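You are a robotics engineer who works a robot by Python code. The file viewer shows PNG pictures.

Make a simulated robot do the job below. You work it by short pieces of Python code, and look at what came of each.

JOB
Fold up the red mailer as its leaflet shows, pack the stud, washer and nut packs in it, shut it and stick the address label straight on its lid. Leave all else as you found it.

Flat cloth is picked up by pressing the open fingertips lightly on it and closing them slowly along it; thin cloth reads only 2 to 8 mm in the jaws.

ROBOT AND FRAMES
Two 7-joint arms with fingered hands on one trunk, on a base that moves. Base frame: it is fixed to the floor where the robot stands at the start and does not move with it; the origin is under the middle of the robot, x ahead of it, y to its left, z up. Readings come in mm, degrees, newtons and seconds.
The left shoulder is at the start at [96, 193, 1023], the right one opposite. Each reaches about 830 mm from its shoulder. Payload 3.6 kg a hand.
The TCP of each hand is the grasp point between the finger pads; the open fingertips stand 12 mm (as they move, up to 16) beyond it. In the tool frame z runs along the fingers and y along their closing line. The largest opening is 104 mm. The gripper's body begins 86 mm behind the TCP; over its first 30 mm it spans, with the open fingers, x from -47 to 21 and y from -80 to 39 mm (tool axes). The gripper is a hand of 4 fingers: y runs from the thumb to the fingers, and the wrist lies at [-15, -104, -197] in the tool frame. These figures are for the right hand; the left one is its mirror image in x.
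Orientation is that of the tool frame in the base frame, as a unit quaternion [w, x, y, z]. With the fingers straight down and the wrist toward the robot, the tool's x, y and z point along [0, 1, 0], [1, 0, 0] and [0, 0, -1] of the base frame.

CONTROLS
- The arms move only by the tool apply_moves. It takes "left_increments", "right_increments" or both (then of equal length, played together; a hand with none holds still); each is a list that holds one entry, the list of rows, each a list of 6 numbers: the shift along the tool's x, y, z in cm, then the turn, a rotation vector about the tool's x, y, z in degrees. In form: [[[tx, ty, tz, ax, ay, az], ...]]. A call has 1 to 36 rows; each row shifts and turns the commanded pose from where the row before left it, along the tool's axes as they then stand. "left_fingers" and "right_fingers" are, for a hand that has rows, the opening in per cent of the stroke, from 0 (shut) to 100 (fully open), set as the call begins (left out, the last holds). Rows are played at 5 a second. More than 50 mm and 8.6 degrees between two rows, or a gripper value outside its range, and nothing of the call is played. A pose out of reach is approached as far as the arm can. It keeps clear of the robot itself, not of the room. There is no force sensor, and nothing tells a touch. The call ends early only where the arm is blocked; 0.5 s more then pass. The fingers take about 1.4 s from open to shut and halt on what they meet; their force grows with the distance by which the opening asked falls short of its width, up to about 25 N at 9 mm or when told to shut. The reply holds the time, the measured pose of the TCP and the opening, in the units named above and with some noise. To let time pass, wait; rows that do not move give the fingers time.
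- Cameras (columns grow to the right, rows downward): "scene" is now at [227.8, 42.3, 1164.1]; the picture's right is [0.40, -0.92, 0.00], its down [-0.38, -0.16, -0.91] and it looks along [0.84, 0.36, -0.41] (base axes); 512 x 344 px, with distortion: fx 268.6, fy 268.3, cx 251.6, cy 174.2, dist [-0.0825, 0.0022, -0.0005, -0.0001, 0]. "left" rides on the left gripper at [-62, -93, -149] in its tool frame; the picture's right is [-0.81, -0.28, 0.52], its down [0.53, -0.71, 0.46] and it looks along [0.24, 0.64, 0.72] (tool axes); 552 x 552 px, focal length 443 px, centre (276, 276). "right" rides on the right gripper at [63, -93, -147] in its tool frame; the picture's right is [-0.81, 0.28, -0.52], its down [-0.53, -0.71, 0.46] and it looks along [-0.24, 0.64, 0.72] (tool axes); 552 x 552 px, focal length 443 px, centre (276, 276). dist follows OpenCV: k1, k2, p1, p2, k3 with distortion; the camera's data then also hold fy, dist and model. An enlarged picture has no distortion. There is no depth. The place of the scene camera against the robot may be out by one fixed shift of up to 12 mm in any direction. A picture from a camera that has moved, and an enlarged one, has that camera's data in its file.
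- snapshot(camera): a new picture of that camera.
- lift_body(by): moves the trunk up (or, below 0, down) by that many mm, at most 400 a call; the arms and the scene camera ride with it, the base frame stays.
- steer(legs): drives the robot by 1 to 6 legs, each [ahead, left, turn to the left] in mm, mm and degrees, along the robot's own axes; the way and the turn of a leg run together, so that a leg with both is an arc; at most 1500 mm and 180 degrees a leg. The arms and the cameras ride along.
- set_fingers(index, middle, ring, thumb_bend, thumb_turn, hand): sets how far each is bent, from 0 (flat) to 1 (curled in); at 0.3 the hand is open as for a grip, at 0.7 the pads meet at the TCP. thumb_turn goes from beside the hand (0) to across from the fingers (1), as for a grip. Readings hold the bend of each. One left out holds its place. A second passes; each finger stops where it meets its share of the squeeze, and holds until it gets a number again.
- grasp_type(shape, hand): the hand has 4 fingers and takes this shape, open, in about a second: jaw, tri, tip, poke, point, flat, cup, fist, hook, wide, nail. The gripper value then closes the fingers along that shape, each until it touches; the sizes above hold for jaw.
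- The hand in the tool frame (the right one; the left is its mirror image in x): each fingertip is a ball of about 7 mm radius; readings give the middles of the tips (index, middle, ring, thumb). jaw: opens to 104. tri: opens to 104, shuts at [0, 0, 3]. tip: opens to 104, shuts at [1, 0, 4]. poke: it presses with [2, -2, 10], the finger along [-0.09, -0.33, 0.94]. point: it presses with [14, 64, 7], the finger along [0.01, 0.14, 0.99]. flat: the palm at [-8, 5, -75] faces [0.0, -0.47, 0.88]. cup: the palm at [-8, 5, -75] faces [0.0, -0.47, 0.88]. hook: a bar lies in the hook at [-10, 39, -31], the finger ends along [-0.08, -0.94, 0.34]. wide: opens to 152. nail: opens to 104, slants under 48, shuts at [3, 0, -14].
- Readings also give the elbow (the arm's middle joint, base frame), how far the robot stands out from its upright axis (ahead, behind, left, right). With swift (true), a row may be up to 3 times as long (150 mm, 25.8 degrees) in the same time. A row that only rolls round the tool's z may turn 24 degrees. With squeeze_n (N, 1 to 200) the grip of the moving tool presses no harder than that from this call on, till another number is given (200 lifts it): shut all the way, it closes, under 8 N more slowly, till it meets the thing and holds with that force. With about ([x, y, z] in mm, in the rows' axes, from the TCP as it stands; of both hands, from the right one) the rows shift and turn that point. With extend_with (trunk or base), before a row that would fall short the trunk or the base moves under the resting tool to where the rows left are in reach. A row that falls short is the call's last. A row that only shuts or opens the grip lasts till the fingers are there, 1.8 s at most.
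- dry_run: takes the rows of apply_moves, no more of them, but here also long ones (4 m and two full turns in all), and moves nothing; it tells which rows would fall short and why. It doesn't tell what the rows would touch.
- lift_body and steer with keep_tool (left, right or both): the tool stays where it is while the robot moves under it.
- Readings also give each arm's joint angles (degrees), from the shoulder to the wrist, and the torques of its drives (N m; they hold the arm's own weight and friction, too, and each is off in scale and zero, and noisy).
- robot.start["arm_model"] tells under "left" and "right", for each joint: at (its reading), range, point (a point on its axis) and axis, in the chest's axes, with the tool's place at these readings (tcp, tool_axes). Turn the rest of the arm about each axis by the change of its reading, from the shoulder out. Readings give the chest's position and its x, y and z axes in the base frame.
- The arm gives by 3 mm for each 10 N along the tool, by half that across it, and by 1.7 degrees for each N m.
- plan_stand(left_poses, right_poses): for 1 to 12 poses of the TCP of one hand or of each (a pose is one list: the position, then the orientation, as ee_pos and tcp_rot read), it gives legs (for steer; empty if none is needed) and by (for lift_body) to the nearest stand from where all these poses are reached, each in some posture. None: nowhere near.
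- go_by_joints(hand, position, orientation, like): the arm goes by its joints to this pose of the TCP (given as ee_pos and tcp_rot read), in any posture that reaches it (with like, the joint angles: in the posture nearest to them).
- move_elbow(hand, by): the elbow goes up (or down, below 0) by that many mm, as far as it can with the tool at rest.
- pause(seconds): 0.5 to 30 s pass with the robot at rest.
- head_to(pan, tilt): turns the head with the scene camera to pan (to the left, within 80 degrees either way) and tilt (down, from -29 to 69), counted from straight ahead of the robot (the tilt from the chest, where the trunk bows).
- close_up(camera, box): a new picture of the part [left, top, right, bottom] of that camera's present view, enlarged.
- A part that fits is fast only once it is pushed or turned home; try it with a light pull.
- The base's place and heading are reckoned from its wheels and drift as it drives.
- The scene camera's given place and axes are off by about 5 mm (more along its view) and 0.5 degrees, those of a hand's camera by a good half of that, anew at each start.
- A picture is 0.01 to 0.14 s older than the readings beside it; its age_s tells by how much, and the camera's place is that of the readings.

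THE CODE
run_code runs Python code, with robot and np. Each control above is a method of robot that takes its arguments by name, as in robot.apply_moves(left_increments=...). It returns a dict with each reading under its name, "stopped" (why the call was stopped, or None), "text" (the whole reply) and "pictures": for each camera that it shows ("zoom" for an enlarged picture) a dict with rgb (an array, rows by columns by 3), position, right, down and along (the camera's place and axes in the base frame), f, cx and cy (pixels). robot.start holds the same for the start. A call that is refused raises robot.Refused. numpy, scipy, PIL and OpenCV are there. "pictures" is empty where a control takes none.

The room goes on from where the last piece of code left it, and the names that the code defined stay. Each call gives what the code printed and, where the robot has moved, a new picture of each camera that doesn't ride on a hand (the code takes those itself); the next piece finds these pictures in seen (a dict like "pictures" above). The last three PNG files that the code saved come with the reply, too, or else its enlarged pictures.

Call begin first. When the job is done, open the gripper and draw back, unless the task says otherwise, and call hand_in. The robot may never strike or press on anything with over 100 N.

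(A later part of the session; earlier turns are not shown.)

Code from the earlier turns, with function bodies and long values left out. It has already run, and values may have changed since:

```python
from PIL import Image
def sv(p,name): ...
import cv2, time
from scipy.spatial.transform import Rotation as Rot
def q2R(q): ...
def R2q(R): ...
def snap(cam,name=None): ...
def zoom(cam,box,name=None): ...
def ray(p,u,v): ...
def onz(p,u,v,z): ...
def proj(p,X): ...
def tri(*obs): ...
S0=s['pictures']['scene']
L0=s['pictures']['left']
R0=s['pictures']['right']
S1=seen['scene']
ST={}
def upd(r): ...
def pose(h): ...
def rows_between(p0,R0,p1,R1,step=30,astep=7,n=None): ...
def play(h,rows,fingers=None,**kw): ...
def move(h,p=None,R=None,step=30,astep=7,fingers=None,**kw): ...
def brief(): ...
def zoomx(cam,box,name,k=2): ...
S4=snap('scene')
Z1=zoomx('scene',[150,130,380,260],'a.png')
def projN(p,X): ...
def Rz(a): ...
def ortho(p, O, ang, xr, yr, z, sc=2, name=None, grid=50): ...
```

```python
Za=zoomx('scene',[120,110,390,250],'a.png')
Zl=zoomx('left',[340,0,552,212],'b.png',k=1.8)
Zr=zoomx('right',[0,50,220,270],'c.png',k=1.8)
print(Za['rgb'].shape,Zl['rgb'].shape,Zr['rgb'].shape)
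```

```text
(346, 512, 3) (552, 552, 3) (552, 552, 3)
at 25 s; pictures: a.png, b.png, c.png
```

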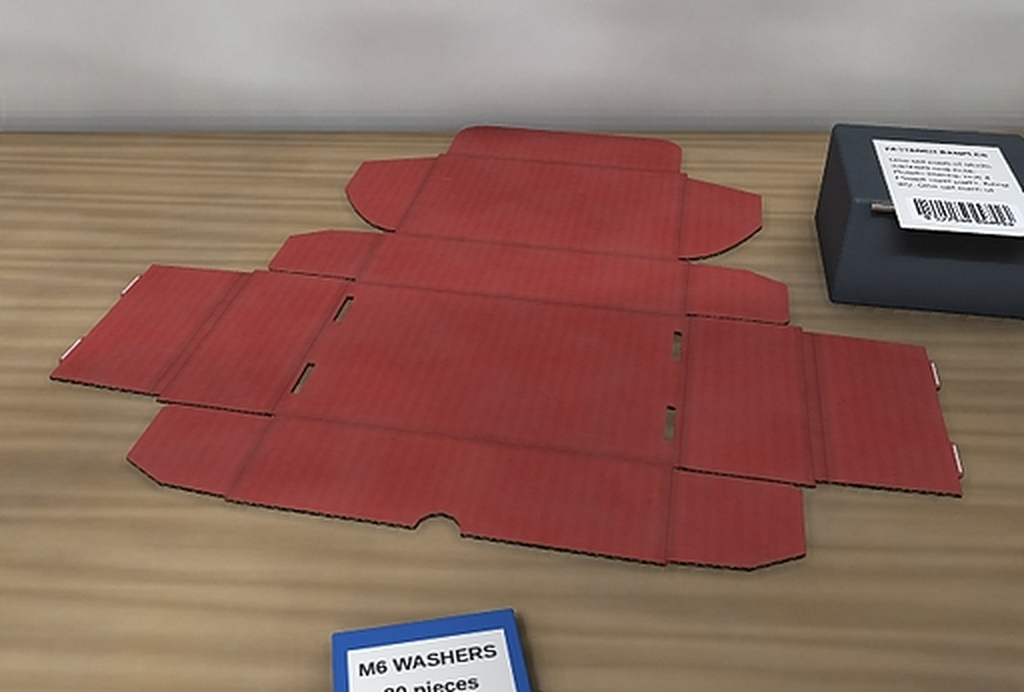

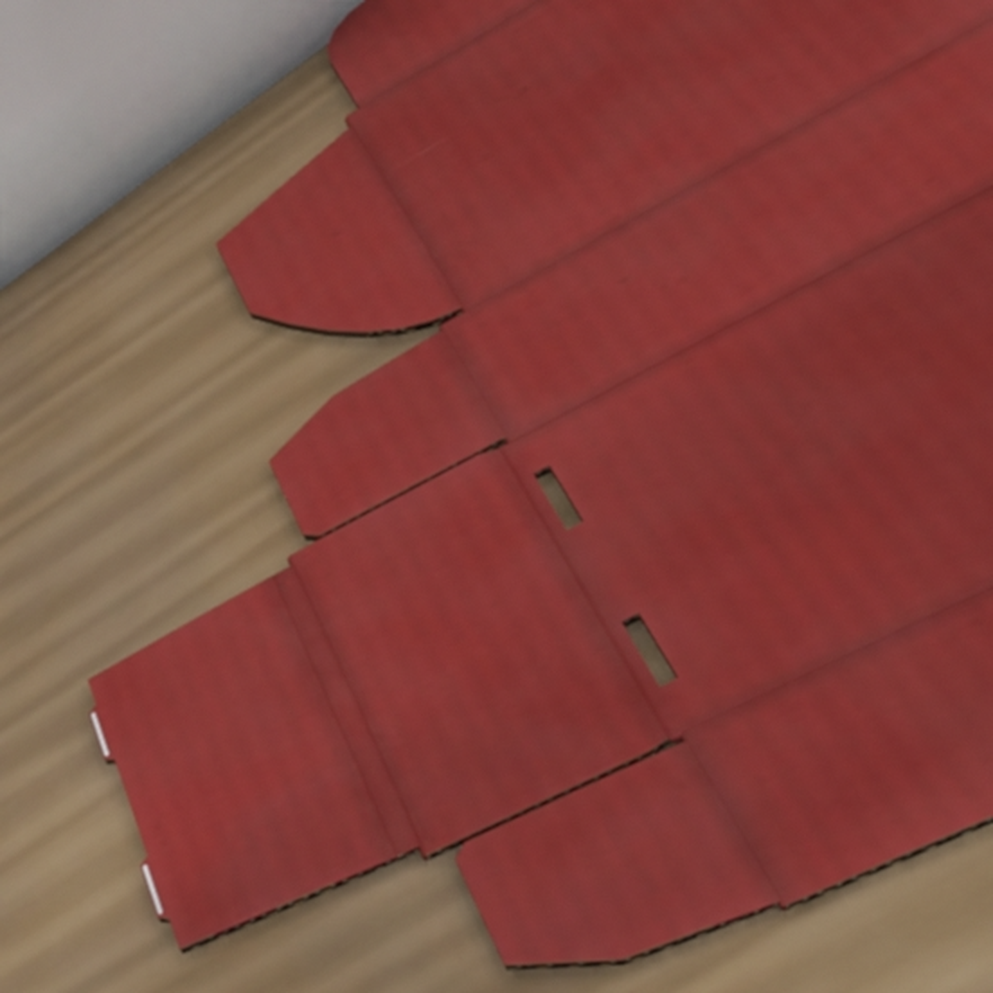

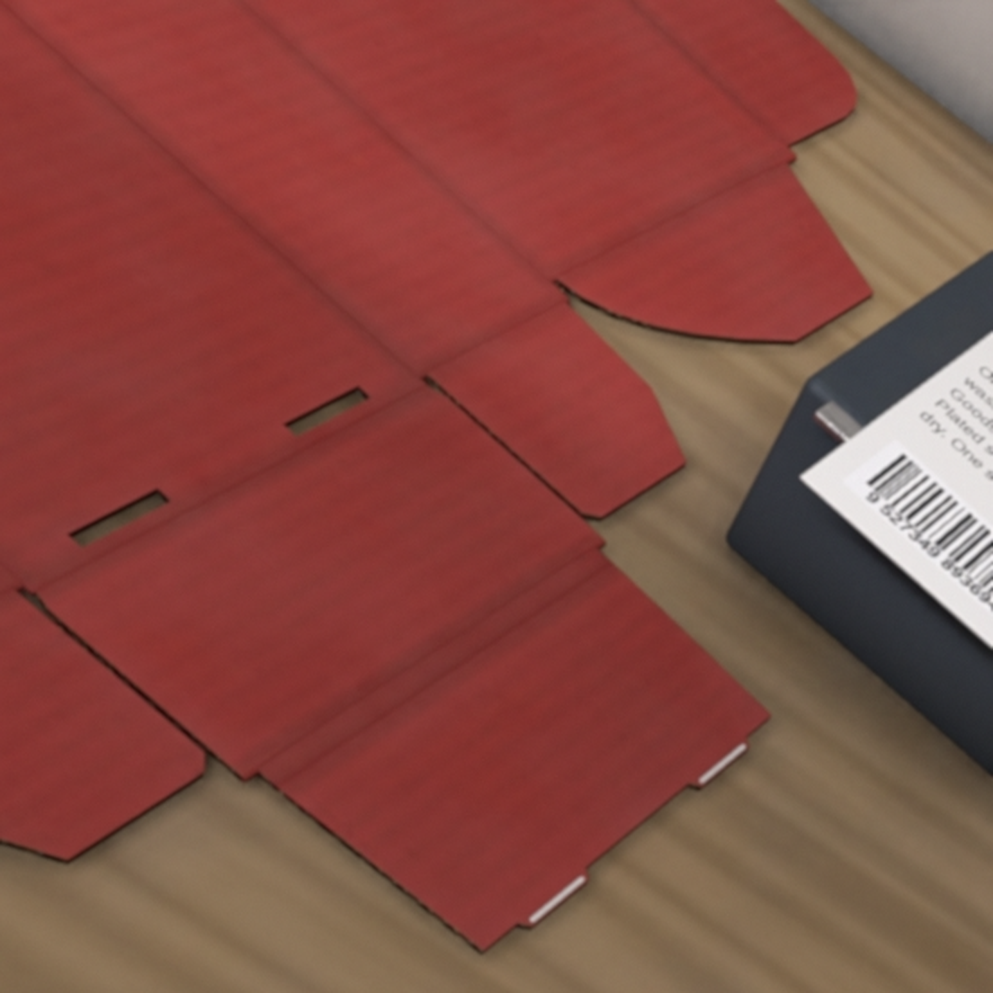

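```python
def px(u,v,k): return ((u+0.5)/k-0.5,(v+0.5)/k-0.5)
PL=dict(bFL=((275,414),(682,739)),bBL=((356,280),(506,441)),sLf=((158,398),(424,856)),sLb=((252,270),(289,559)),iLf=((51,376),(183,948)),iLb=((151,265),(90,681)),
 eFL=((127,456),(505,964)),fL=((226,497),(781,905)),eBL=((288,238),(271,461)),kL=((384,233),(441,326)),wL=((363,161),(217,243)),lL=((440,154),(346,120)))
PR=dict(bFR=((676,466),(20,589)),bBR=((687,315),(426,377)),sRf=((815,484),(246,778)),sRb=((803,328),(605,545)),iRf=((962,494),(483,950)),iRb=((925,347),(769,716)),
 eFR=((805,553),(67,859)),eBR=((788,286),(685,465)),wR=((761,194),(872,294)),lR=((686,175),(796,157)))
P3={}
for n,(a,b) in PL.items(): P3[n],e=tri((Za,*px(*a,2)),(Zl,*px(*b,1.8))); print(n,P3[n],e)
for n,(a,b) in PR.items(): P3[n],e=tri((Za,*px(*a,2)),(Zr,*px(*b,1.8))); print(n,P3[n],e)
```

```text
bFL [625.3 589.8 796.2] [3.3, 3.3]
bBL [764.  596.7 796.1] [3.2, 3.2]
sLf [622.9 659.1 795.6] [2.9, 2.9]
sLb [754.7 665.7 799.3] [2.5, 2.5]
iLf [625.7 728.7 795.9] [2.5, 2.5]
iLb [745.3 734.8 798.3] [2.4, 2.4]
eFL [576.6 649.8 795.9] [2.6, 2.6]
fL [562.4 586.5 795.6] [2.9, 2.9]
eBL [801.4 660.9 798.9] [1.9, 1.9]
kL [826.1 599.5 797.2] [2.7, 2.7]
wL [924.  652.5 800.5] [3.1, 3.1]
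lL [955.2 598.5 798.4] [3.4, 3.4]
bFR [616.9 372.8 819.1] [1.2, 1.2]
bBR [750.4 380.6 816.8] [1.0, 1.0]
sRf [621.8 308.3 818.2] [1.3, 1.3]
sRb [751.1 314.4 818. ] [1.6, 1.6]
iRf [631.2 242.5 818.9] [1.4, 1.4]
iRb [746.9 248.6 819.3] [1.8, 1.8]
eFR [577.3 312.7 817.9] [1.1, 1.1]
eBR [795.2 323.4 817.7] [1.6, 1.6]
wR [912.1 343.9 818.3] [2.3, 2.3]
lR [938.4 399.4 814.8] [1.1, 1.1]
at 25 s; pictures: none, as the robot has not moved
```

```python
TH=14.5
RT=Rz(TH)
def T2B(p): return RT@np.array(p,float)
def B2T(p): return RT.T@np.array(p,float)
Rdown=np.array([[0,1,0],[1,0,0],[0,0,-1.]]).T
print(B2T(ST['left_ee_pos']),B2T(ST['right_ee_pos']),B2T([34,315,0]))
move('right',T2B([620,120,1000]),RT@Rz(45)@Rdown)
move('left',T2B([560,520,1020]),RT@Rz(-20)@Rdown)
brief()
```

```text
[ 457.4  633.  1107.8] [ 491.5  -27.3 1107.6] [111.8 296.5   0. ]
right at [ 571.6  270.4 1002.1] err [ 1.4 -1.   2.1] ang 0.4
left at [ 411.2  644.  1019.8] err [-0.8  0.4 -0.2] ang 0.2
clock 28.8
left_ee_pos [411.2, 644.0, 1019.8]
left_tcp_rot [0.0, 0.741, 0.671, 0.001]
left_joint angles [1.8, 107.8, 70.7, 123.7, 102.2, -77.0, 33.0]
left_elbow [83.5, 821.4, 1111.3]
right_ee_pos [571.8, 270.4, 1002.5]
right_tcp_rot [0.0, 0.263, 0.965, -0.002]
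right_joint angles [132.5, 57.8, -61.7, 108.2, -81.3, 83.7, -171.4]
right_elbow [422.2, -45.2, 1052.5]
robot x, y, heading [38.1, 307.2, 14.4]
stands out [584.0, 292.0, 551.0, 518.0]
chest position [113.8, 332.1, 1031.5]
trunk travel left (down, up) [-251.0, 285.0]
head pan, tilt [0.0, 35.0]
at 29 s; pictures: scene
```

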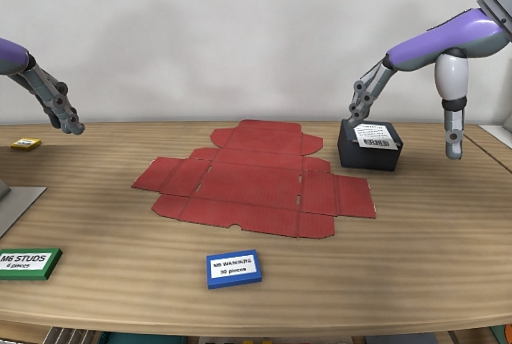

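```python
CAL=[]
def grab(cams=('left','right')):
    for c in cams:
        p=snap(c); p['cam']=c; CAL.append(p)
p=snap('scene');p['cam']='scene';CAL.append(p)
for b in ([120,110,260,250],[250,110,390,250],[120,110,390,250]):
    p=zoom('scene',b);p['cam']='scene';p['base']=CAL[0];CAL.append(p)
grab()
move('right',T2B([640,120,1080]),RT@Rz(10)@Rdown); move('left',T2B([620,480,1080]),RT@Rz(5)@Rdown); grab()
move('right',T2B([700,150,960]),RT@Rz(20)@Rdown); move('left',T2B([720,470,960]),RT@Rz(-30)@Rdown); grab()
move('right',T2B([620,180,1000]),RT@Rz(-25)@Rdown); move('left',T2B([640,480,1000]),RT@Rz(25)@Rdown); grab()
brief()
def sheet(ps,name,n=4,w=400):
    ims=[cv2.resize(p['rgb'] if isinstance(p,dict) else p,(w,w)) for p in ps]
    while len(ims)%n: ims.append(np.zeros_like(ims[0]))
    Image.fromarray(np.vstack([np.hstack(ims[i:i+n]) for i in range(0,len(ims),n)])).save(name)
sheet(CAL[4:],'a.png')
```

```text
right at [ 589.7  276.1 1077.9] err [ 0.1 -0.3 -2.1] ang 0.5
left at [ 481.1  619.4 1080.4] err [ 1.  -0.5  0.4] ang 0.5
right at [639.7 319.9 959.9] err [-0.4 -0.6 -0.1] ang 0.3
left at [579.3 636.1 958.1] err [-0.1  0.8 -1.9] ang 0.1
right at [ 554.   331.  1000.8] err [-1.2  1.5  0.8] ang 0.4
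left at [ 499.7  622.7 1001.1] err [ 0.3 -2.3  1.1] ang 0.4
clock 38.5
left_ee_pos [499.7, 622.7, 1001.1]
left_tcp_rot [0.003, 0.426, 0.905, -0.001]
left_joint angles [-2.7, 135.3, 62.1, 114.3, 88.0, -84.1, 88.3]
left_elbow [187.1, 757.8, 1201.1]
right_ee_pos [554.1, 330.8, 1000.6]
right_tcp_rot [0.0, 0.767, 0.641, 0.002]
right_joint angles [149.7, 36.5, -82.0, 114.9, -101.4, 108.9, -83.2]
right_elbow [456.6, 50.3, 1127.6]
robot x, y, heading [38.0, 307.2, 14.4]
stands out [594.0, 292.0, 466.0, 419.0]
chest position [113.2, 331.6, 1035.0]
trunk travel left (down, up) [-250.0, 286.0]
head pan, tilt [0.0, 34.9]
at 39 s; pictures: scene, a.png
```

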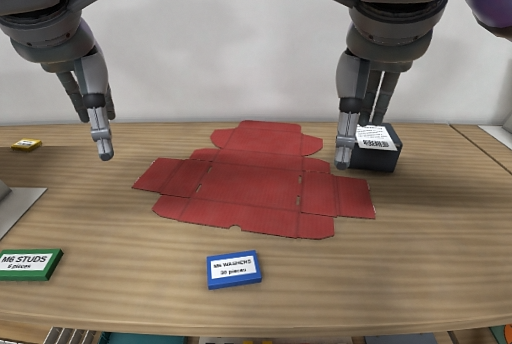

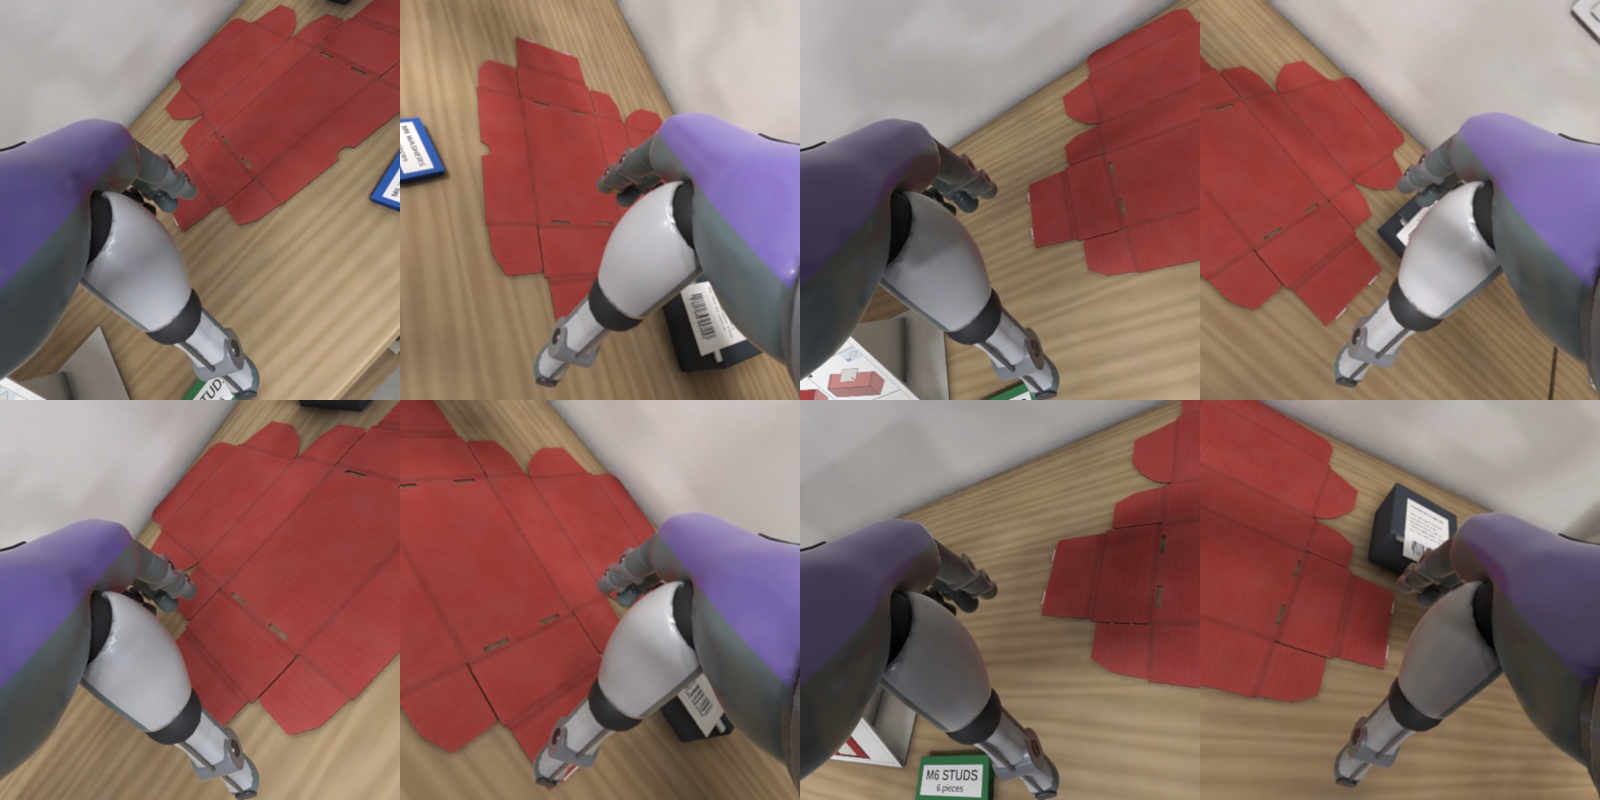

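```python
cs=np.array([onz(Za,*px(*PL['bFL'][0],2),808),onz(Za,*px(*PL['bBL'][0],2),808),onz(Za,*px(*PR['bFR'][0],2),808),onz(Za,*px(*PR['bBR'][0],2),808)])
C0=cs.mean(0); d=(cs[0]+cs[1]-cs[2]-cs[3]); A0=np.degrees(np.arctan2(d[1],d[0]))-90; print(C0,A0)
ortho(CAL[3],C0,A0,(-150,340),(-260,260),808,sc=2.2,name='a.png',grid=20)
```

```text
[691.3 482.  808. ] 3.5583787604885373
at 39 s; pictures: a.png
```

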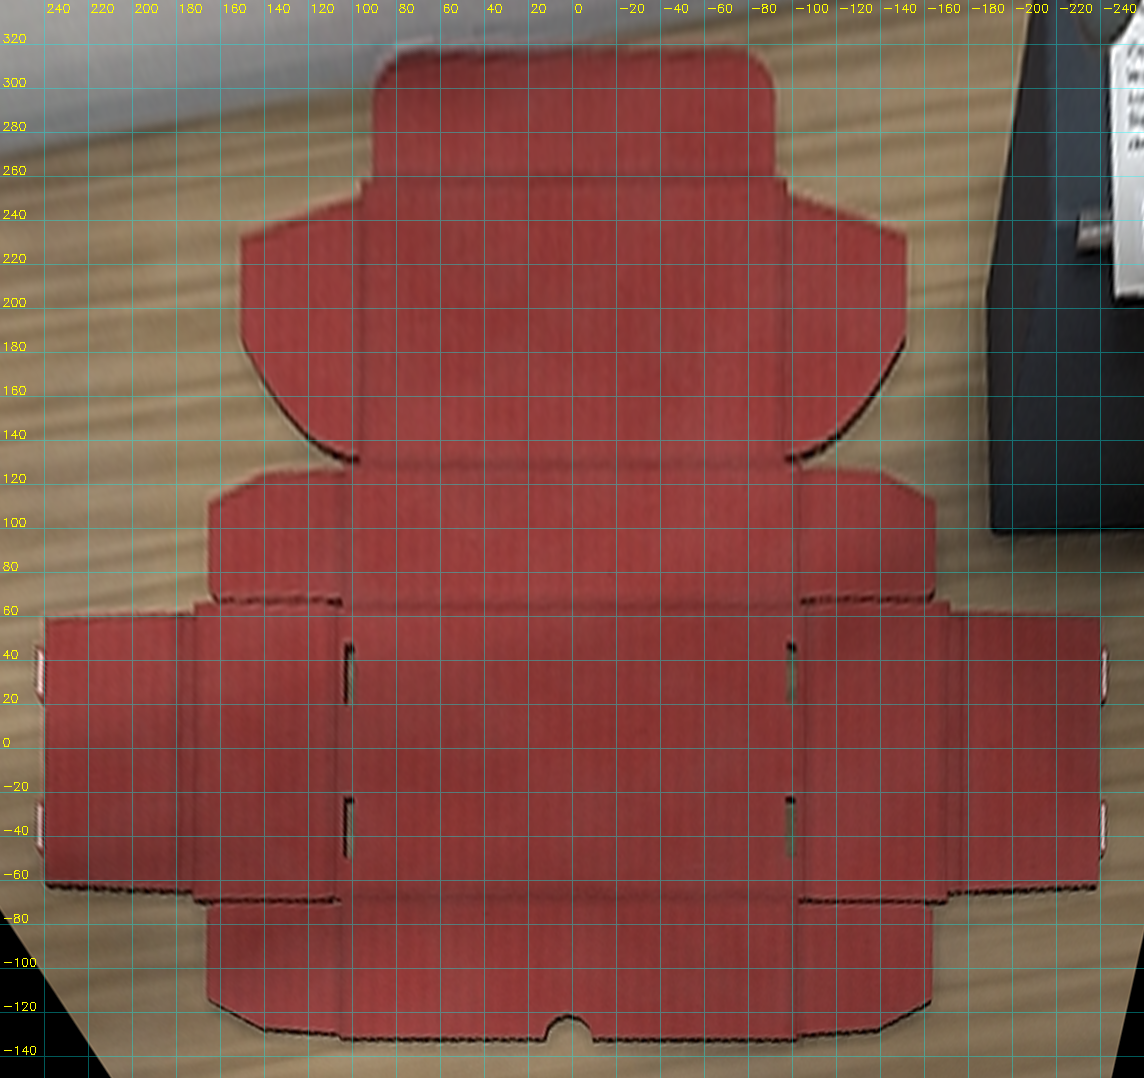

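```python
from scipy.optimize import least_squares
from scipy.ndimage import map_coordinates, gaussian_filter
V0=np.array([(-131,14),(-131,101),(-129.3,106),(-127.5,139),(-114,164.5),(-74,164.5),(-65,173),(-61.5,239),(61.5,239),(65,173),(74,164.5),(114,164.5),(127.5,139),(129.3,106),(187,151),(233,151),(252,98),(261,91),(295,91),(317,70),(317,0.1)],float)
SEG=[(0,1),(2,3),(3,4),(4,5),(6,7),(7,8),(8,9),(10,11),(11,12),(12,13),(14,15),(15,16),(17,18),(19,20)]
def redness(p):
    if 'red' not in p:
        a=p['rgb'].astype(np.float32); 
        p['red']=gaussian_filter(np.clip((a[...,0]-a[...,1]*1.25)/ (a[...,0].mean()*0+1),0,None),0.6)
    return p['red']
CORR={c:np.zeros(6) for c in('scene','left','right')}
def corr(p,c=None,cam=None):
    cam=cam or p['cam']; c=CORR[cam] if c is None else c
    Rc=np.array([p['right'],p['down'],p['along']],float).T
    U,_,Vt=np.linalg.svd(Rc); Rc=U@Vt
    q=dict(p); R2=Rc@Rot.from_rotvec(np.radians(c[3:])).as_matrix()
    q['position']=np.array(p['position'])+Rc@c[:3]; q['right'],q['down'],q['along']=R2.T
    return q
def outline_pts(V,ps,n=6):
    P=[];D=[]
    for sg in(1,-1):
        for a,b in SEG:
            for t in np.linspace(0.15,0.85,n):
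                x=V[a]*(1-t)+V[b]*t; P.append([x[0],sg*x[1],0]); d=V[b]-V[a]; D.append([d[0],sg*d[1],0])
    R=Rz(ps[3]); D=np.array(D); D/=np.linalg.norm(D,axis=1)[:,None]
    return np.array(P)@R.T+ps[:3], D@R.T
def find_edges(p,P,D,rng):
    u,v=projN(p,P);u2,v2=projN(p,P+D)
    t=np.stack([u2-u,v2-v],1);t/=np.linalg.norm(t,axis=1)[:,None]+1e-9; nrm=np.stack([-t[:,1],t[:,0]],1)
    red=redness(p);H_,W_=red.shape;out=[]
    ss=np.arange(-rng,rng+.01,0.25); g=p['rgb'].astype(np.float32)
    for i in range(len(P)):
        if not(rng+4<u[i]<W_-rng-4 and rng+4<v[i]<H_-rng-4): continue
        prof=np.mean([map_coordinates(red,[v[i]+ss*nrm[i,1]+k*t[i,1],u[i]+ss*nrm[i,0]+k*t[i,0]],order=1) for k in(-1,0,1)],0)
        gr=np.abs(np.gradient(gaussian_filter(prof,2))); j=gr.argmax()
        if j<3 or j>len(ss)-4 or prof.max()<35 or prof.min()>12: continue
        sgn=1 if prof[-1]<prof[0] else -1
        e=np.array([u[i],v[i]])+ss[j]*nrm[i]; o=e+sgn*nrm[i]*7
        col=g[int(np.clip(o[1],0,H_-1)),int(np.clip(o[0],0,W_-1))]
        if not(col[0]>col[2]*1.25 and col[1]>col[2]*1.1): continue
        out.append((i,*e,*nrm[i]))
    return np.array(out)
ps=np.array([*C0,A0]); V=V0.copy()
for p in CAL: redness(p)
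for it,rng in enumerate([12,10,6,4,3,3]):
    P,D=outline_pts(V,ps); E=[find_edges(corr(p),P,D,rng) for p in CAL]
    def res(x):
        ps_=x[:4];cc=dict(scene=x[4:10],left=x[10:16],right=x[16:22]);V_=x[22:].reshape(-1,2)
        P,D=outline_pts(V_,ps_);r=[]
        for p,e in zip(CAL,E):
            if len(e)==0: continue
            u,v=projN(corr(p,cc[p['cam']]),P[e[:,0].astype(int)]); r.append((u-e[:,1])*e[:,3]+(v-e[:,2])*e[:,4])
        r=np.concatenate(r); r=r/np.sqrt(np.sqrt(1+(r/1.0)**2))
        return np.concatenate([r,x[4:7]/9,x[7:10]/0.5,x[10:13]/3,x[13:16]/.3,x[16:19]/3,x[19:22]/.3,(V_-V0).ravel()/3])
    x=np.concatenate([ps,CORR['scene'],CORR['left'],CORR['right'],V.ravel()])
    o=least_squares(res,x,max_nfev=15); x=o.x; ps=x[:4];CORR=dict(scene=x[4:10],left=x[10:16],right=x[16:22]);V=x[22:].reshape(-1,2)
    print(it,[len(e) for e in E],np.sqrt(np.mean(o.fun**2)).round(2),ps)
with np.printoptions(precision=2): print(CORR); print(V.T)
```

```text
0 [138, 80, 84, 148, 88, 92, 71, 96, 70, 57, 62, 68] 0.52 [689.1 487.  796.3   3.2]
1 [140, 81, 85, 150, 100, 96, 75, 102, 78, 64, 68, 74] 0.47 [689.3 487.2 796.    3.2]
2 [141, 81, 86, 150, 103, 96, 77, 104, 80, 65, 70, 76] 0.48 [689.4 487.3 795.9   3.2]
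3 [141, 81, 88, 150, 107, 96, 79, 104, 80, 67, 72, 76] 0.47 [689.4 487.3 796.    3.2]
4 [141, 81, 88, 150, 109, 96, 80, 104, 80, 67, 72, 76] 0.48 [689.4 487.3 796.    3.2]
5 [141, 81, 88, 150, 109, 96, 80, 104, 80, 67, 72, 76] 0.47 [689.4 487.3 795.9   3.2]
{'scene': array([-1.27,  8.33,  1.7 , -0.15, -0.29,  0.25]), 'left': array([ 1.38, -5.13,  1.07, -0.92,  0.53, -0.13]), 'right': array([ 2.39,  0.73,  2.23, -0.27, -0.22, -0.73])}
[[-130.83 -131.11 -129.51 -126.49 -113.39  -73.99  -64.06  -60.38   60.64   63.46   74.    113.15  126.58  129.04  187.    233.31  252.17  261.01
   295.01  317.35  317.06]
 [  14.    101.    106.02  142.04  166.83  166.83  172.95  243.05  242.67  172.94  166.85  166.97  140.94  105.99  152.55  152.48   98.06   92.09
    91.86   70.      0.1 ]]
at 39 s; pictures: none, as the robot has not moved
```

```python
move('left',T2B([560,560,1000]),RT@Rz(-20)@Rdown)
move('right',T2B([600,220,940]),RT@Rz(60)@Rdown)
brief()
def hbox(h,w=70,off=(0,0,-40),cam='scene'):
    p=snap(cam);P,R=pose(h);u,v=proj(corr(p,cam=cam),P+R@np.array(off,float))
    hh=w*344/512 if cam=='scene' else w
    return [u-w,v-hh,u+w,v+hh]
ims=[]
def still(h,n=3,fingers=None,**kw): return play(h,[[0]*6]*n,fingers,**kw)
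for sh,f in(('nail',45),('nail',0),('poke',None),('point',None),('jaw',0),('flat',None)):
    upd(robot.grasp_type(shape=sh,hand='right'))
    if f is not None: still('right',8,f)
    print(sh,f,ST['right_fingertips'],ST['right_bend'],ST['right_grip_width'])
    ims.append(zoom('scene',hbox('right',95))['rgb'])
def grid(ims,name,n=2):
    ims=list(ims);h_,w_=ims[0].shape[:2];ims=[cv2.resize(i,(w_,h_)) for i in ims]
    while len(ims)%n: ims.append(np.zeros_like(ims[0]))
    Image.fromarray(np.vstack([np.hstack(ims[i:i+n]) for i in range(0,len(ims),n)])).save(name)
grid(ims,'a.png')
```

```text
left at [ 400.7  683.8 1000.4] err [-1.2  1.4  0.4] ang 0.5
right at [525.7 362.7 940. ] err [-0.1 -0.5  0. ] ang 0.4
clock 43.4
left_ee_pos [401.1, 683.6, 1000.4]
left_tcp_rot [-0.001, 0.741, 0.672, -0.002]
left_joint angles [4.5, 100.8, 63.8, 123.3, 100.3, -76.6, 25.3]
left_elbow [59.8, 828.1, 1087.1]
right_ee_pos [525.7, 362.7, 940.0]
right_tcp_rot [0.0, 0.133, 0.991, -0.003]
right_joint angles [129.8, 49.2, -71.8, 115.0, -83.9, 71.3, -172.3]
right_elbow [449.8, -6.6, 1047.4]
robot x, y, heading [38.0, 307.2, 14.4]
stands out [554.0, 291.0, 563.0, 480.0]
chest position [113.7, 331.9, 1036.4]
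trunk travel left (down, up) [-250.0, 286.0]
head pan, tilt [0.0, 35.0]
nail 45 [[1.6, 30.0, -14.5], [-8.9, -4.5, -47.3], [-25.6, -7.0, -54.7], [0.1, -31.1, -14.5]] [0.61, 0.93, 0.95, 0.39, 1.0] 46.0
nail 0 [[4.4, 2.4, -14.5], [-8.3, -3.0, -58.0], [-25.2, -5.9, -65.9], [2.9, -6.9, -15.5]] [0.77, 1.0, 1.0, 0.51, 1.0] 0.0
poke None [[1.9, 6.2, 4.1], [-8.8, -4.2, -40.6], [-25.5, -7.5, -49.3], [9.7, 0.4, -39.0]] [0.7, 0.89, 0.91, 1.0, 0.95] 0.0
point None [[13.7, 63.5, 0.9], [-10.0, -7.7, -52.1], [-25.3, -11.4, -57.5], [19.1, 34.3, -27.5]] [0.26, 0.96, 0.97, 1.0, 0.59] 0.0
jaw 0 [[6.0, -0.5, 3.3], [-11.2, 2.8, 3.5], [-26.9, 3.8, 0.0], [-1.9, 2.5, 0.7]] [0.71, 0.71, 0.71, 0.73, 1.0] 0.1
flat None [[12.2, 91.8, -19.2], [-10.6, 100.9, -14.5], [-32.5, 93.6, -19.9], [43.5, 53.3, -43.3]] [0.03, 0.04, 0.04, 0.33, 0.26] 0.1
at 64 s; pictures: scene, a.png
```

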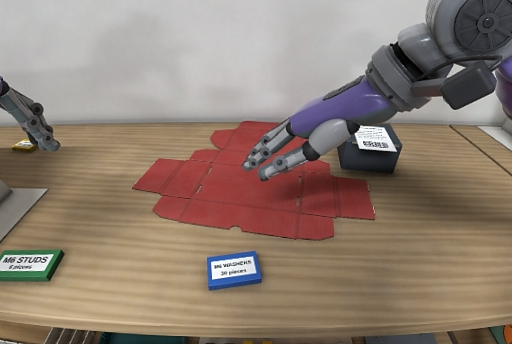

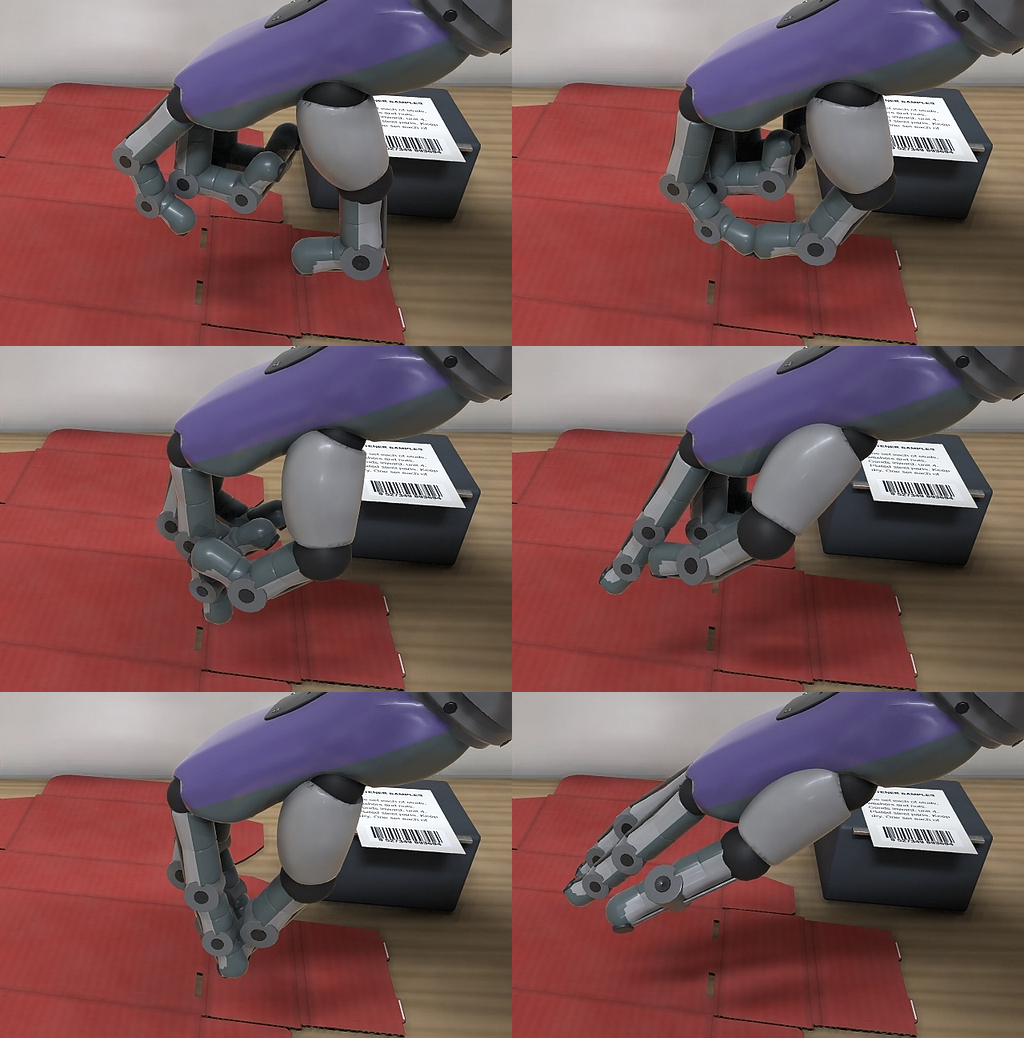

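```python
upd(robot.grasp_type(shape='poke',hand='right'))
print(ST['right_fingertips'])
move('right',T2B([590,130,900]),RT@Rz(30)@Rdown)
move('right',T2B([590,130,826]))
def tips(h):
    P,R=pose(h); return P+np.array(ST[h+'_fingertips'])@R.T
z0=ST['right_ee_pos'][2]
for i in range(14):
    play('right',[[0,0,0.2,0,0,0]])
    P,R=pose('right');tq=np.array(ST['right_joint torques'])
    print(round(z0-2*(i+1),1),P,ST['right_fingertips'][0],tips('right')[0,2].round(1),ST['right_joint torques'])
    if i==0: tq0=tq; f0=np.array(ST['right_fingertips'][0])
    if np.abs(tq-tq0).max()>2.0 or np.linalg.norm(np.array(ST['right_fingertips'][0])-f0)>2.5: break
```

```text
[[2.4, 2.6, 4.2], [-8.8, -2.7, -42.1], [-25.4, -6.1, -48.6], [9.9, 0.9, -40.0]]
right at [537.8 274.8 899.5] err [-0.9  1.2 -0.5] ang 0.3
right at [539.4 273.3 825.7] err [ 0.7 -0.3 -0.3] ang 0.2
823.7 [538.8 273.6 825.2] [2.6, 1.0, 3.0] 822.2 [9.96, 0.63, 5.85, 0.61, -0.26, -0.52, 0.06]
821.7 [539.1 273.7 820.9] [2.6, 1.0, 3.0] 817.9 [10.23, 0.81, 5.93, 0.77, -0.23, -0.51, 0.07]
819.7 [540.  272.9 820. ] [2.6, 1.0, 3.0] 817.0 [10.05, 0.94, 5.99, 0.87, -0.24, -0.51, 0.08]
817.7 [538.8 273.9 819. ] [2.6, 1.0, 3.0] 816.0 [10.1, 0.8, 5.9, 0.85, -0.24, -0.51, 0.09]
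815.7 [540.  273.4 815.8] [2.6, 1.0, 3.0] 812.8 [10.06, 0.61, 5.83, 0.82, -0.25, -0.52, 0.09]
813.7 [540.5 271.9 812.9] [2.6, 1.0, 3.0] 809.9 [10.02, 1.0, 5.89, 0.86, -0.25, -0.49, 0.1]
811.7 [539.9 272.7 812.4] [2.6, 1.0, 3.0] 809.4 [10.04, 0.37, 6.02, 0.92, -0.25, -0.5, 0.08]
809.7 [540.1 272.9 812. ] [2.6, 1.0, 3.0] 809.0 [9.32, 0.55, 5.38, 0.75, -0.01, -0.27, 0.04]
807.7 [539.5 272.6 810.1] [2.2, 0.3, 3.0] 807.1 [7.84, 1.89, 4.08, 1.05, 0.04, 0.2, -0.02]
at 72 s; pictures: scene
```

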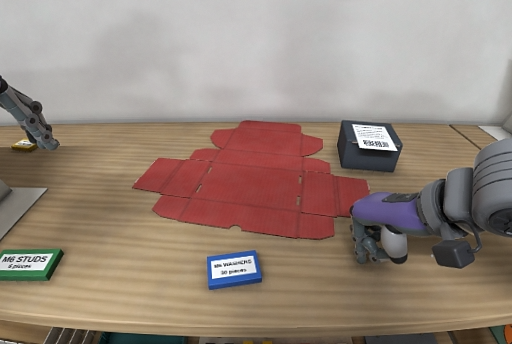

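```python
move('right',T2B([590,130,900]))
ZT=802.
def fitcal(zfix):
    global ps,CORR,V
    n=len(CAL)
    xp=np.zeros((n,6))
    for it,rng in enumerate([4,4]):
        P,D=outline_pts(V,ps); E=[find_edges(corr(p),P,D,rng) for p in CAL] if it==0 else E
        def res(x):
            ps_=x[:4];cc=dict(scene=x[4:10],left=x[10:16],right=x[16:22]);V_=x[22:64].reshape(-1,2);xp=x[64:].reshape(-1,6)
            P,D=outline_pts(V_,ps_);r=[]
            for p,e,d in zip(CAL,E,xp):
                u,v=projN(corr(p,cc[p['cam']]+d),P[e[:,0].astype(int)]); r.append((u-e[:,1])*e[:,3]+(v-e[:,2])*e[:,4])
            r=np.concatenate(r); r=r/np.sqrt(np.sqrt(1+(r/1.0)**2))
            return np.concatenate([r,x[4:7]/9,x[7:10]/0.5,x[10:13]/2,x[13:16]/.3,x[16:19]/2,x[19:22]/.3,(V_-V0).ravel()/5,(xp/[.5,.5,.5,.1,.1,.1]).ravel(),[(x[2]-zfix[0])/zfix[1]]])
        x=np.concatenate([ps,CORR['scene'],CORR['left'],CORR['right'],V.ravel(),xp.ravel()])
        o=least_squares(res,x,max_nfev=10); x=o.x
        print(np.sum(o.fun**2).round(1),x[:4]); 
        with np.printoptions(precision=2): print(x[4:22].reshape(3,6)); print(x[64:].reshape(-1,6).std(0))
        return x
xa=fitcal((804,30)); xb=fitcal((804,.3))
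print(xa[22:64].reshape(-1,2).T); print(xb[22:64].reshape(-1,2).T)
```

```text
right at [536.8 273.6 898.8] err [-1.9  0.  -1.2] ang 0.2
104.8 [690.2 487.2 798.6   2.9]
[[-3.52  6.25 -1.21 -0.12 -0.02  0.43]
 [ 1.06 -1.24  1.58 -0.16  0.37  0.09]
 [ 4.12  1.54  0.05 -0.17 -0.21 -0.35]]
[0.19 0.29 0.27 0.08 0.06 0.07]
113.9 [689.6 486.9 803.8   2.9]
[[-3.36  2.22 -2.63 -0.12 -0.02  0.43]
 [-0.65 -2.97 -0.54 -0.09  0.38  0.07]
 [ 5.95  0.01 -2.14 -0.1  -0.2  -0.33]]
[0.17 0.32 0.37 0.08 0.06 0.08]
[[-131.6 -131.8 -130.2 -127.2 -113.9  -74.1  -64.8  -61.    60.4   63.4   73.5  113.3  126.7  129.1  187.   234.6  253.3  261.3  295.2  319.3  317.4]
 [  13.9  100.9  106.   142.7  167.4  167.4  173.2  243.7  243.5  173.1  167.5  167.4  142.   106.1  153.   152.9   98.5   92.5   92.3   70.     0.1]]
[[-131.  -131.2 -129.5 -126.5 -113.4  -74.1  -64.4  -60.7   60.3   63.3   73.6  113.   126.3  128.7  187.   233.9  252.5  261.2  295.2  318.5  317.3]
 [  13.9  100.9  105.9  142.3  166.8  166.8  173.1  242.8  242.6  173.1  166.9  166.8  141.5  106.1  152.5  152.3   98.2   92.2   91.9   70.     0.1]]
at 73 s; pictures: scene
```

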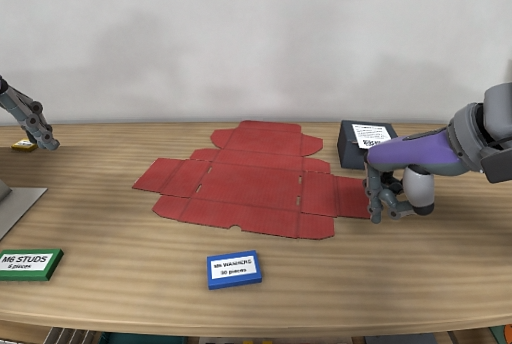

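```python
x=fitcal((803,.3)); ps=x[:4];CORR=dict(scene=x[4:10],left=x[10:16],right=x[16:22]);V=x[22:64].reshape(-1,2)
def csnap(cam): 
    p=snap(cam);p['cam']=cam;p['raw']={k:p[k] for k in('position','right','down','along')};q=corr(p);return q
def czoom(cam,box):
    p=zoom(cam,box);p['cam']=cam;p['raw']={k:p[k] for k in('position','right','down','along')};return corr(p)
def look(cam,X,w=60):
    p=csnap(cam);u,v=proj(p,X);H_,W_=p['rgb'].shape[:2];hh=w*H_/W_
    u=np.clip(u,w,W_-w);v=np.clip(v,hh,H_-hh)
    return czoom(cam,[u-w,v-hh,u+w,v+hh])
def up(p,k=2):
    q=dict(p);q.pop('red',None);q['rgb']=cv2.resize(p['rgb'],None,fx=k,fy=k,interpolation=cv2.INTER_CUBIC)
    q['f']=p['f']*k;q['cx']=(p['cx']+.5)*k-.5;q['cy']=(p['cy']+.5)*k-.5
    if 'fy' in p:q['fy']=p['fy']*k
    return q
def drawtips(p,hs=('left','right'),im=None):
    im=p['rgb'].copy() if im is None else im
    for h in hs:
        for X in tips(h):
            dd=(X-p['position'])@p['along']
            if dd<20: continue
            u,v=proj(p,X)
            if abs(u)<5000 and abs(v)<5000: cv2.circle(im,(int(round(u)),int(round(v))),int(round(7*p['f']/dd)),(0,255,0),1,cv2.LINE_AA)
    return im
upd(robot.grasp_type(shape='jaw',hand='right')); still('right',6,60)
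move('right',T2B([620,200,880]),RT@Rz(50)@Rdown)
move('left',T2B([620,440,880]),RT@Rz(-50)@Rdown,fingers=60)
a=up(look('scene',pose('right')[0],70),1.5);b=up(look('scene',pose('left')[0],70),1.5)
grid([drawtips(b),drawtips(a)],'a.png')
grid([drawtips(up(csnap('left'),1.5)),drawtips(up(csnap('right'),1.5))],'b.png')
```

```text
110.9 [689.7 487.  802.9   2.9]
[[-3.39  2.96 -2.37 -0.12 -0.02  0.43]
 [-0.34 -2.65 -0.15 -0.1   0.38  0.07]
 [ 5.62  0.29 -1.74 -0.11 -0.21 -0.34]]
[0.18 0.32 0.35 0.08 0.06 0.08]
right at [550.8 349.3 878.8] err [ 0.6  0.4 -1.2] ang 0.3
left at [489.2 580.5 880.5] err [-0.9 -0.7  0.5] ang 0.4
at 79 s; pictures: scene, a.png, b.png
```

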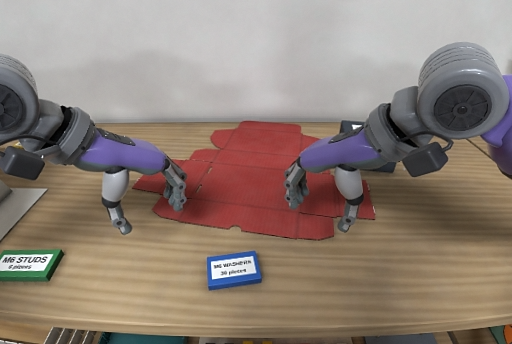

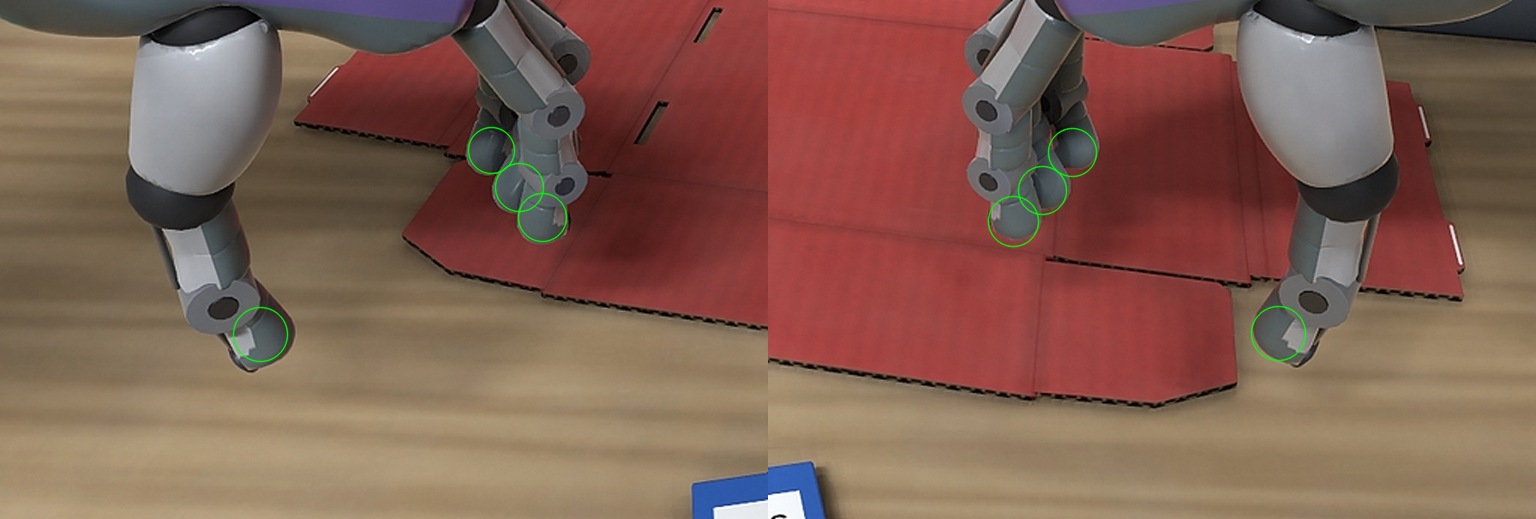

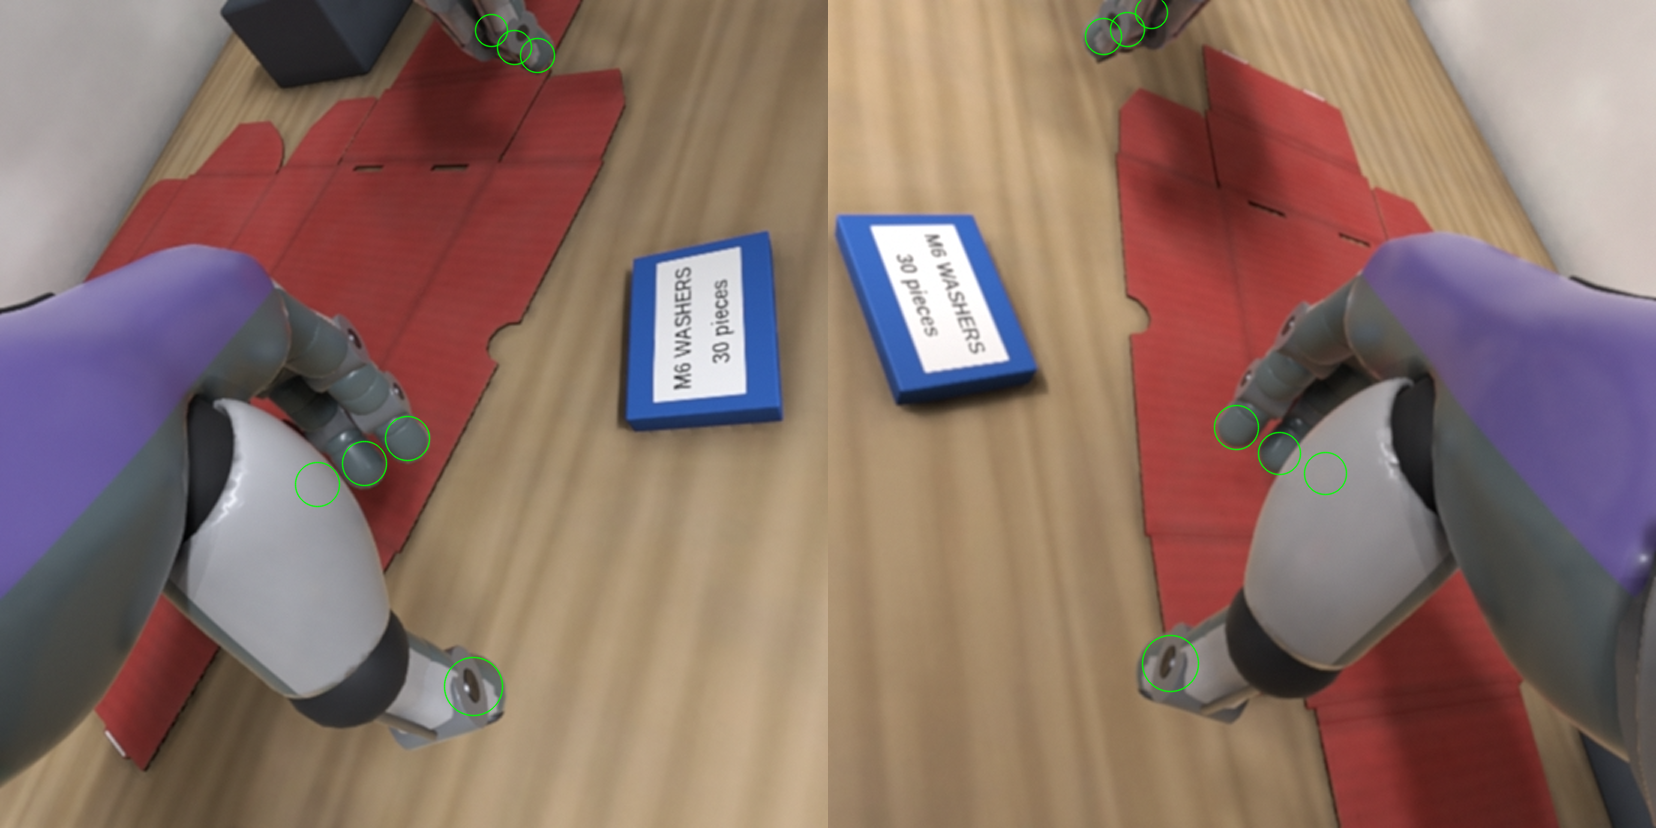

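```python
AM=robot.start['arm_model']
def rodr(a,t):
    K=np.array([[0,-a[2],a[1]],[a[2],0,-a[0]],[-a[1],a[0],0]]);return np.eye(3)+np.sin(t)*K+(1-np.cos(t))*K@K
def chest(): return np.array(ST['chest position'],float),np.array(ST['chest axes'],float).T
def fk(h,q,ch=None):
    m=AM[h];cp,cR=ch or chest();R=cR.copy();t=cp.copy();pts=[];axs=[];Rs=[]
    for i in range(7):
        a=np.array(m['axis'][i]);a=a/np.linalg.norm(a);p=np.array(m['point'][i])
        pts.append(R@p+t);axs.append(R@a)
        Ri=rodr(a,np.radians(q[i]-m['at'][i]));t=R@(p-Ri@p)+t;R=R@Ri;Rs.append(R)
    return R@np.array(m['tcp'])+t,R@np.array(m['tool_axes']).T,np.array(pts),np.array(axs),Rs
def ik(h,P,R,q0,ch=None,iters=60,center=0.0):
    m=AM[h];lo,hi=np.array(m['range']).T;q=np.array(q0,float)
    for _ in range(iters):
        p,Rt,pts,axs,_=fk(h,q,ch)
        e=np.r_[(P-p)/300,Rot.from_matrix(R@Rt.T).as_rotvec()]
        J=np.vstack([np.cross(axs,p-pts).T/300,axs.T])
        Ji=J.T@np.linalg.inv(J@J.T+1e-3*np.eye(6))
        dq=Ji@e
        if center:
            u=(2*q-hi-lo)/(hi-lo);dq+=(np.eye(7)-Ji@J)@(-center*u**3)
        dq*=min(1,0.4/np.abs(dq).max());q=np.clip(q+np.degrees(dq),lo+1,hi-1)
        if not center and np.linalg.norm(e)<1e-3:break
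    p,Rt,pts,axs,_=fk(h,q,ch)
    return q,np.linalg.norm(P-p),np.degrees(Rot.from_matrix(R@Rt.T).magnitude()),pts[3]
for h in('left','right'):
    p,R,pts,axs,_=fk(h,ST[h+'_joint angles']);print(h,ST[h+'_joint angles'],p-pose(h)[0],pts[3],ST[h+'_elbow'])
rng_=np.random.default_rng(0)
def sols(h,P,R,n=25,ch=None):
    lo,hi=np.array(AM[h]['range']).T;out=[]
    for _ in range(n):
        q,e,a,el=ik(h,P,R,lo+(hi-lo)*rng_.random(7),ch,iters=80,center=0.3)
        if e<2 and a<1 and not any(np.abs(q-o[0]).max()<20 for o in out): out.append((q,el))
    return out
for yaw in(0,45,90):
    print('yaw',yaw)
    for q,el in sols('right',T2B([660,170,850]),RT@Rz(yaw)@Rdown): print('  R',q.round(0),B2T(el).round(0))
    for q,el in sols('left',T2B([660,420,850]),RT@Rz(-yaw)@Rdown): print('  L',q.round(0),B2T(el).round(0))
```

```text
left [-20.9, 120.5, 60.9, 117.4, 101.3, -45.8, 4.4] [-0.1  0.5 -1.8] [ 171.5  809.  1107.3] [173.7, 808.9, 1107.6]
right [124.7, 53.0, -77.4, 117.6, -96.0, 64.6, -163.6] [ 0.1 -1.   0.5] [ 438.1  -24.  1021.8] [439.3, -26.2, 1022.5]
yaw 0
  R [ -17.  142.   50.  120. -113.   56.  -92.] [ 426.  -77. 1162.]
  R [ 126.   47.  -84.  120. -123.   83. -107.] [ 441. -110. 1022.]
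  R [-21. 139.  56. 120.  66. -61.  86.] [ 429.  -88. 1141.]
  R [114.  45. -70. 120.  52. -91.  68.] [ 443. -103.  979.]
  L [-21. 138.  56. 120.  66. -60.  85.] [ 426.  676. 1141.]
  L [ -16.  141.   49.  120. -113.   56.  -92.] [ 423.  666. 1162.]
  L [113.  46. -69. 120.  53. -91.  67.] [440. 691. 978.]
  L [ 125.   48.  -84.  120. -123.   83. -108.] [ 438.  698. 1020.]
yaw 45
  R [ 117.   53.  -73.  111. -100.   64. -168.] [ 415. -134.  995.]
  R [104.  50. -57. 111.  75. -73.  10.] [ 418. -122.  954.]
  R [ -22.  131.   54.  111.  -83.   36. -167.] [ 407. -120. 1125.]
  R [-23. 131.  56. 111.  96. -38.  13.] [ 408. -122. 1119.]
  L [ 116.   54.  -72.  111. -100.   65. -169.] [412. 721. 994.]
  L [-23. 130.  55. 111.  97. -38.  12.] [ 405.  709. 1119.]
  L [104.  51. -56. 111.  76. -73.   9.] [415. 710. 954.]
yaw 90
  R [-22. 142.  45.  89. -24.  51. 106.] [ 440.  -75. 1142.]
  R [-38. 135.  72.  89. 132. -61. -59.] [ 441. -103. 1076.]
  R [107.  41. -54.  89. 101. -86. -46.] [449. -88. 952.]
  R [120.  46. -75.  89. -68.  75. 131.] [ 445. -104. 1001.]
  L [-21. 142.  44.  89. -24.  52. 105.] [ 438.  662. 1142.]
  L [120.  46. -75.  89. -67.  75. 130.] [ 443.  691. 1001.]
  L [-38. 134.  72.  89. 132. -61. -59.] [ 439.  690. 1076.]
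  L [106.  42. -54.  89. 101. -86. -46.] [447. 675. 952.]
at 79 s; pictures: none, as the robot has not moved
```

```python
move('right',T2B([600,100,950]),RT@Rz(30)@Rdown)
move('left',T2B([600,490,950]),RT@Rz(-30)@Rdown)
upd(robot.lift_body(by=180)); brief(); print(ST['chest axes'])
upd(robot.head_to(pan=0,tilt=45))
p=csnap('scene');print(B2T(p['position']),p['along'])
for yaw in(0,45,90):
    print('yaw',yaw)
    for q,el in sols('right',T2B([660,170,850]),RT@Rz(yaw)@Rdown): print('  R',q.round(0),B2T(el).round(0))
```

```text
right at [556.2 245.2 951.1] err [ 0.3 -1.8  1.1] ang 0.2
left at [458.1 626.4 947.4] err [-0.1  1.8 -2.6] ang 0.4
clock 84.1
left_ee_pos [459.4, 624.7, 1128.8]
left_tcp_rot [-0.004, 0.799, 0.601, -0.001]
left_joint angles [-2.9, 124.2, 39.9, 114.8, 108.9, -47.3, 16.8]
left_elbow [99.9, 782.6, 1344.1]
right_ee_pos [557.3, 246.1, 1131.9]
right_tcp_rot [-0.002, 0.384, 0.923, -0.003]
right_joint angles [105.4, 58.1, -49.1, 114.4, -96.7, 87.6, -157.7]
right_elbow [387.0, -59.4, 1174.5]
robot x, y, heading [38.1, 307.2, 14.4]
stands out [562.0, 260.0, 519.0, 523.0]
chest position [81.4, 324.2, 1200.3]
trunk travel left (down, up) [-426.0, 111.0]
head pan, tilt [0.0, 35.0]
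[[0.8693, 0.2235, -0.4408], [-0.2491, 0.9685, -0.0001], [0.4268, 0.1099, 0.8976]]
[ 288.3  295.5 1301.7] [ 0.7  0.2 -0.7]
yaw 0
  R [  99.   42.  -95.  106. -144.   66. -102.] [ 415.  -89. 1115.]
  R [ 74.  39. -62. 106.  28. -77.  59.] [ 379.  -74. 1027.]
  R [-55. 146.  50. 106.  41. -51.  99.] [ 448.  -56. 1214.]
yaw 45
  R [ 72.  42. -54.  96.  61. -59.  -3.] [ 367.  -90. 1031.]
  R [-52. 142.  44.  96.  80. -15.  22.] [ 435.  -75. 1226.]
  R [ 102.   48.  -96.   97. -108.   38. -170.] [ 401. -111. 1131.]
  R [  57.   28.  -27.   96. -131.   75.  165.] [346. -33. 964.]
yaw 90
  R [ 80.  33. -53.  72.  90. -77. -65.] [ 409.  -50. 1044.]
  R [ 94.  38. -80.  72. -71.  63. 113.] [ 424.  -69. 1098.]
at 85 s; pictures: scene
```

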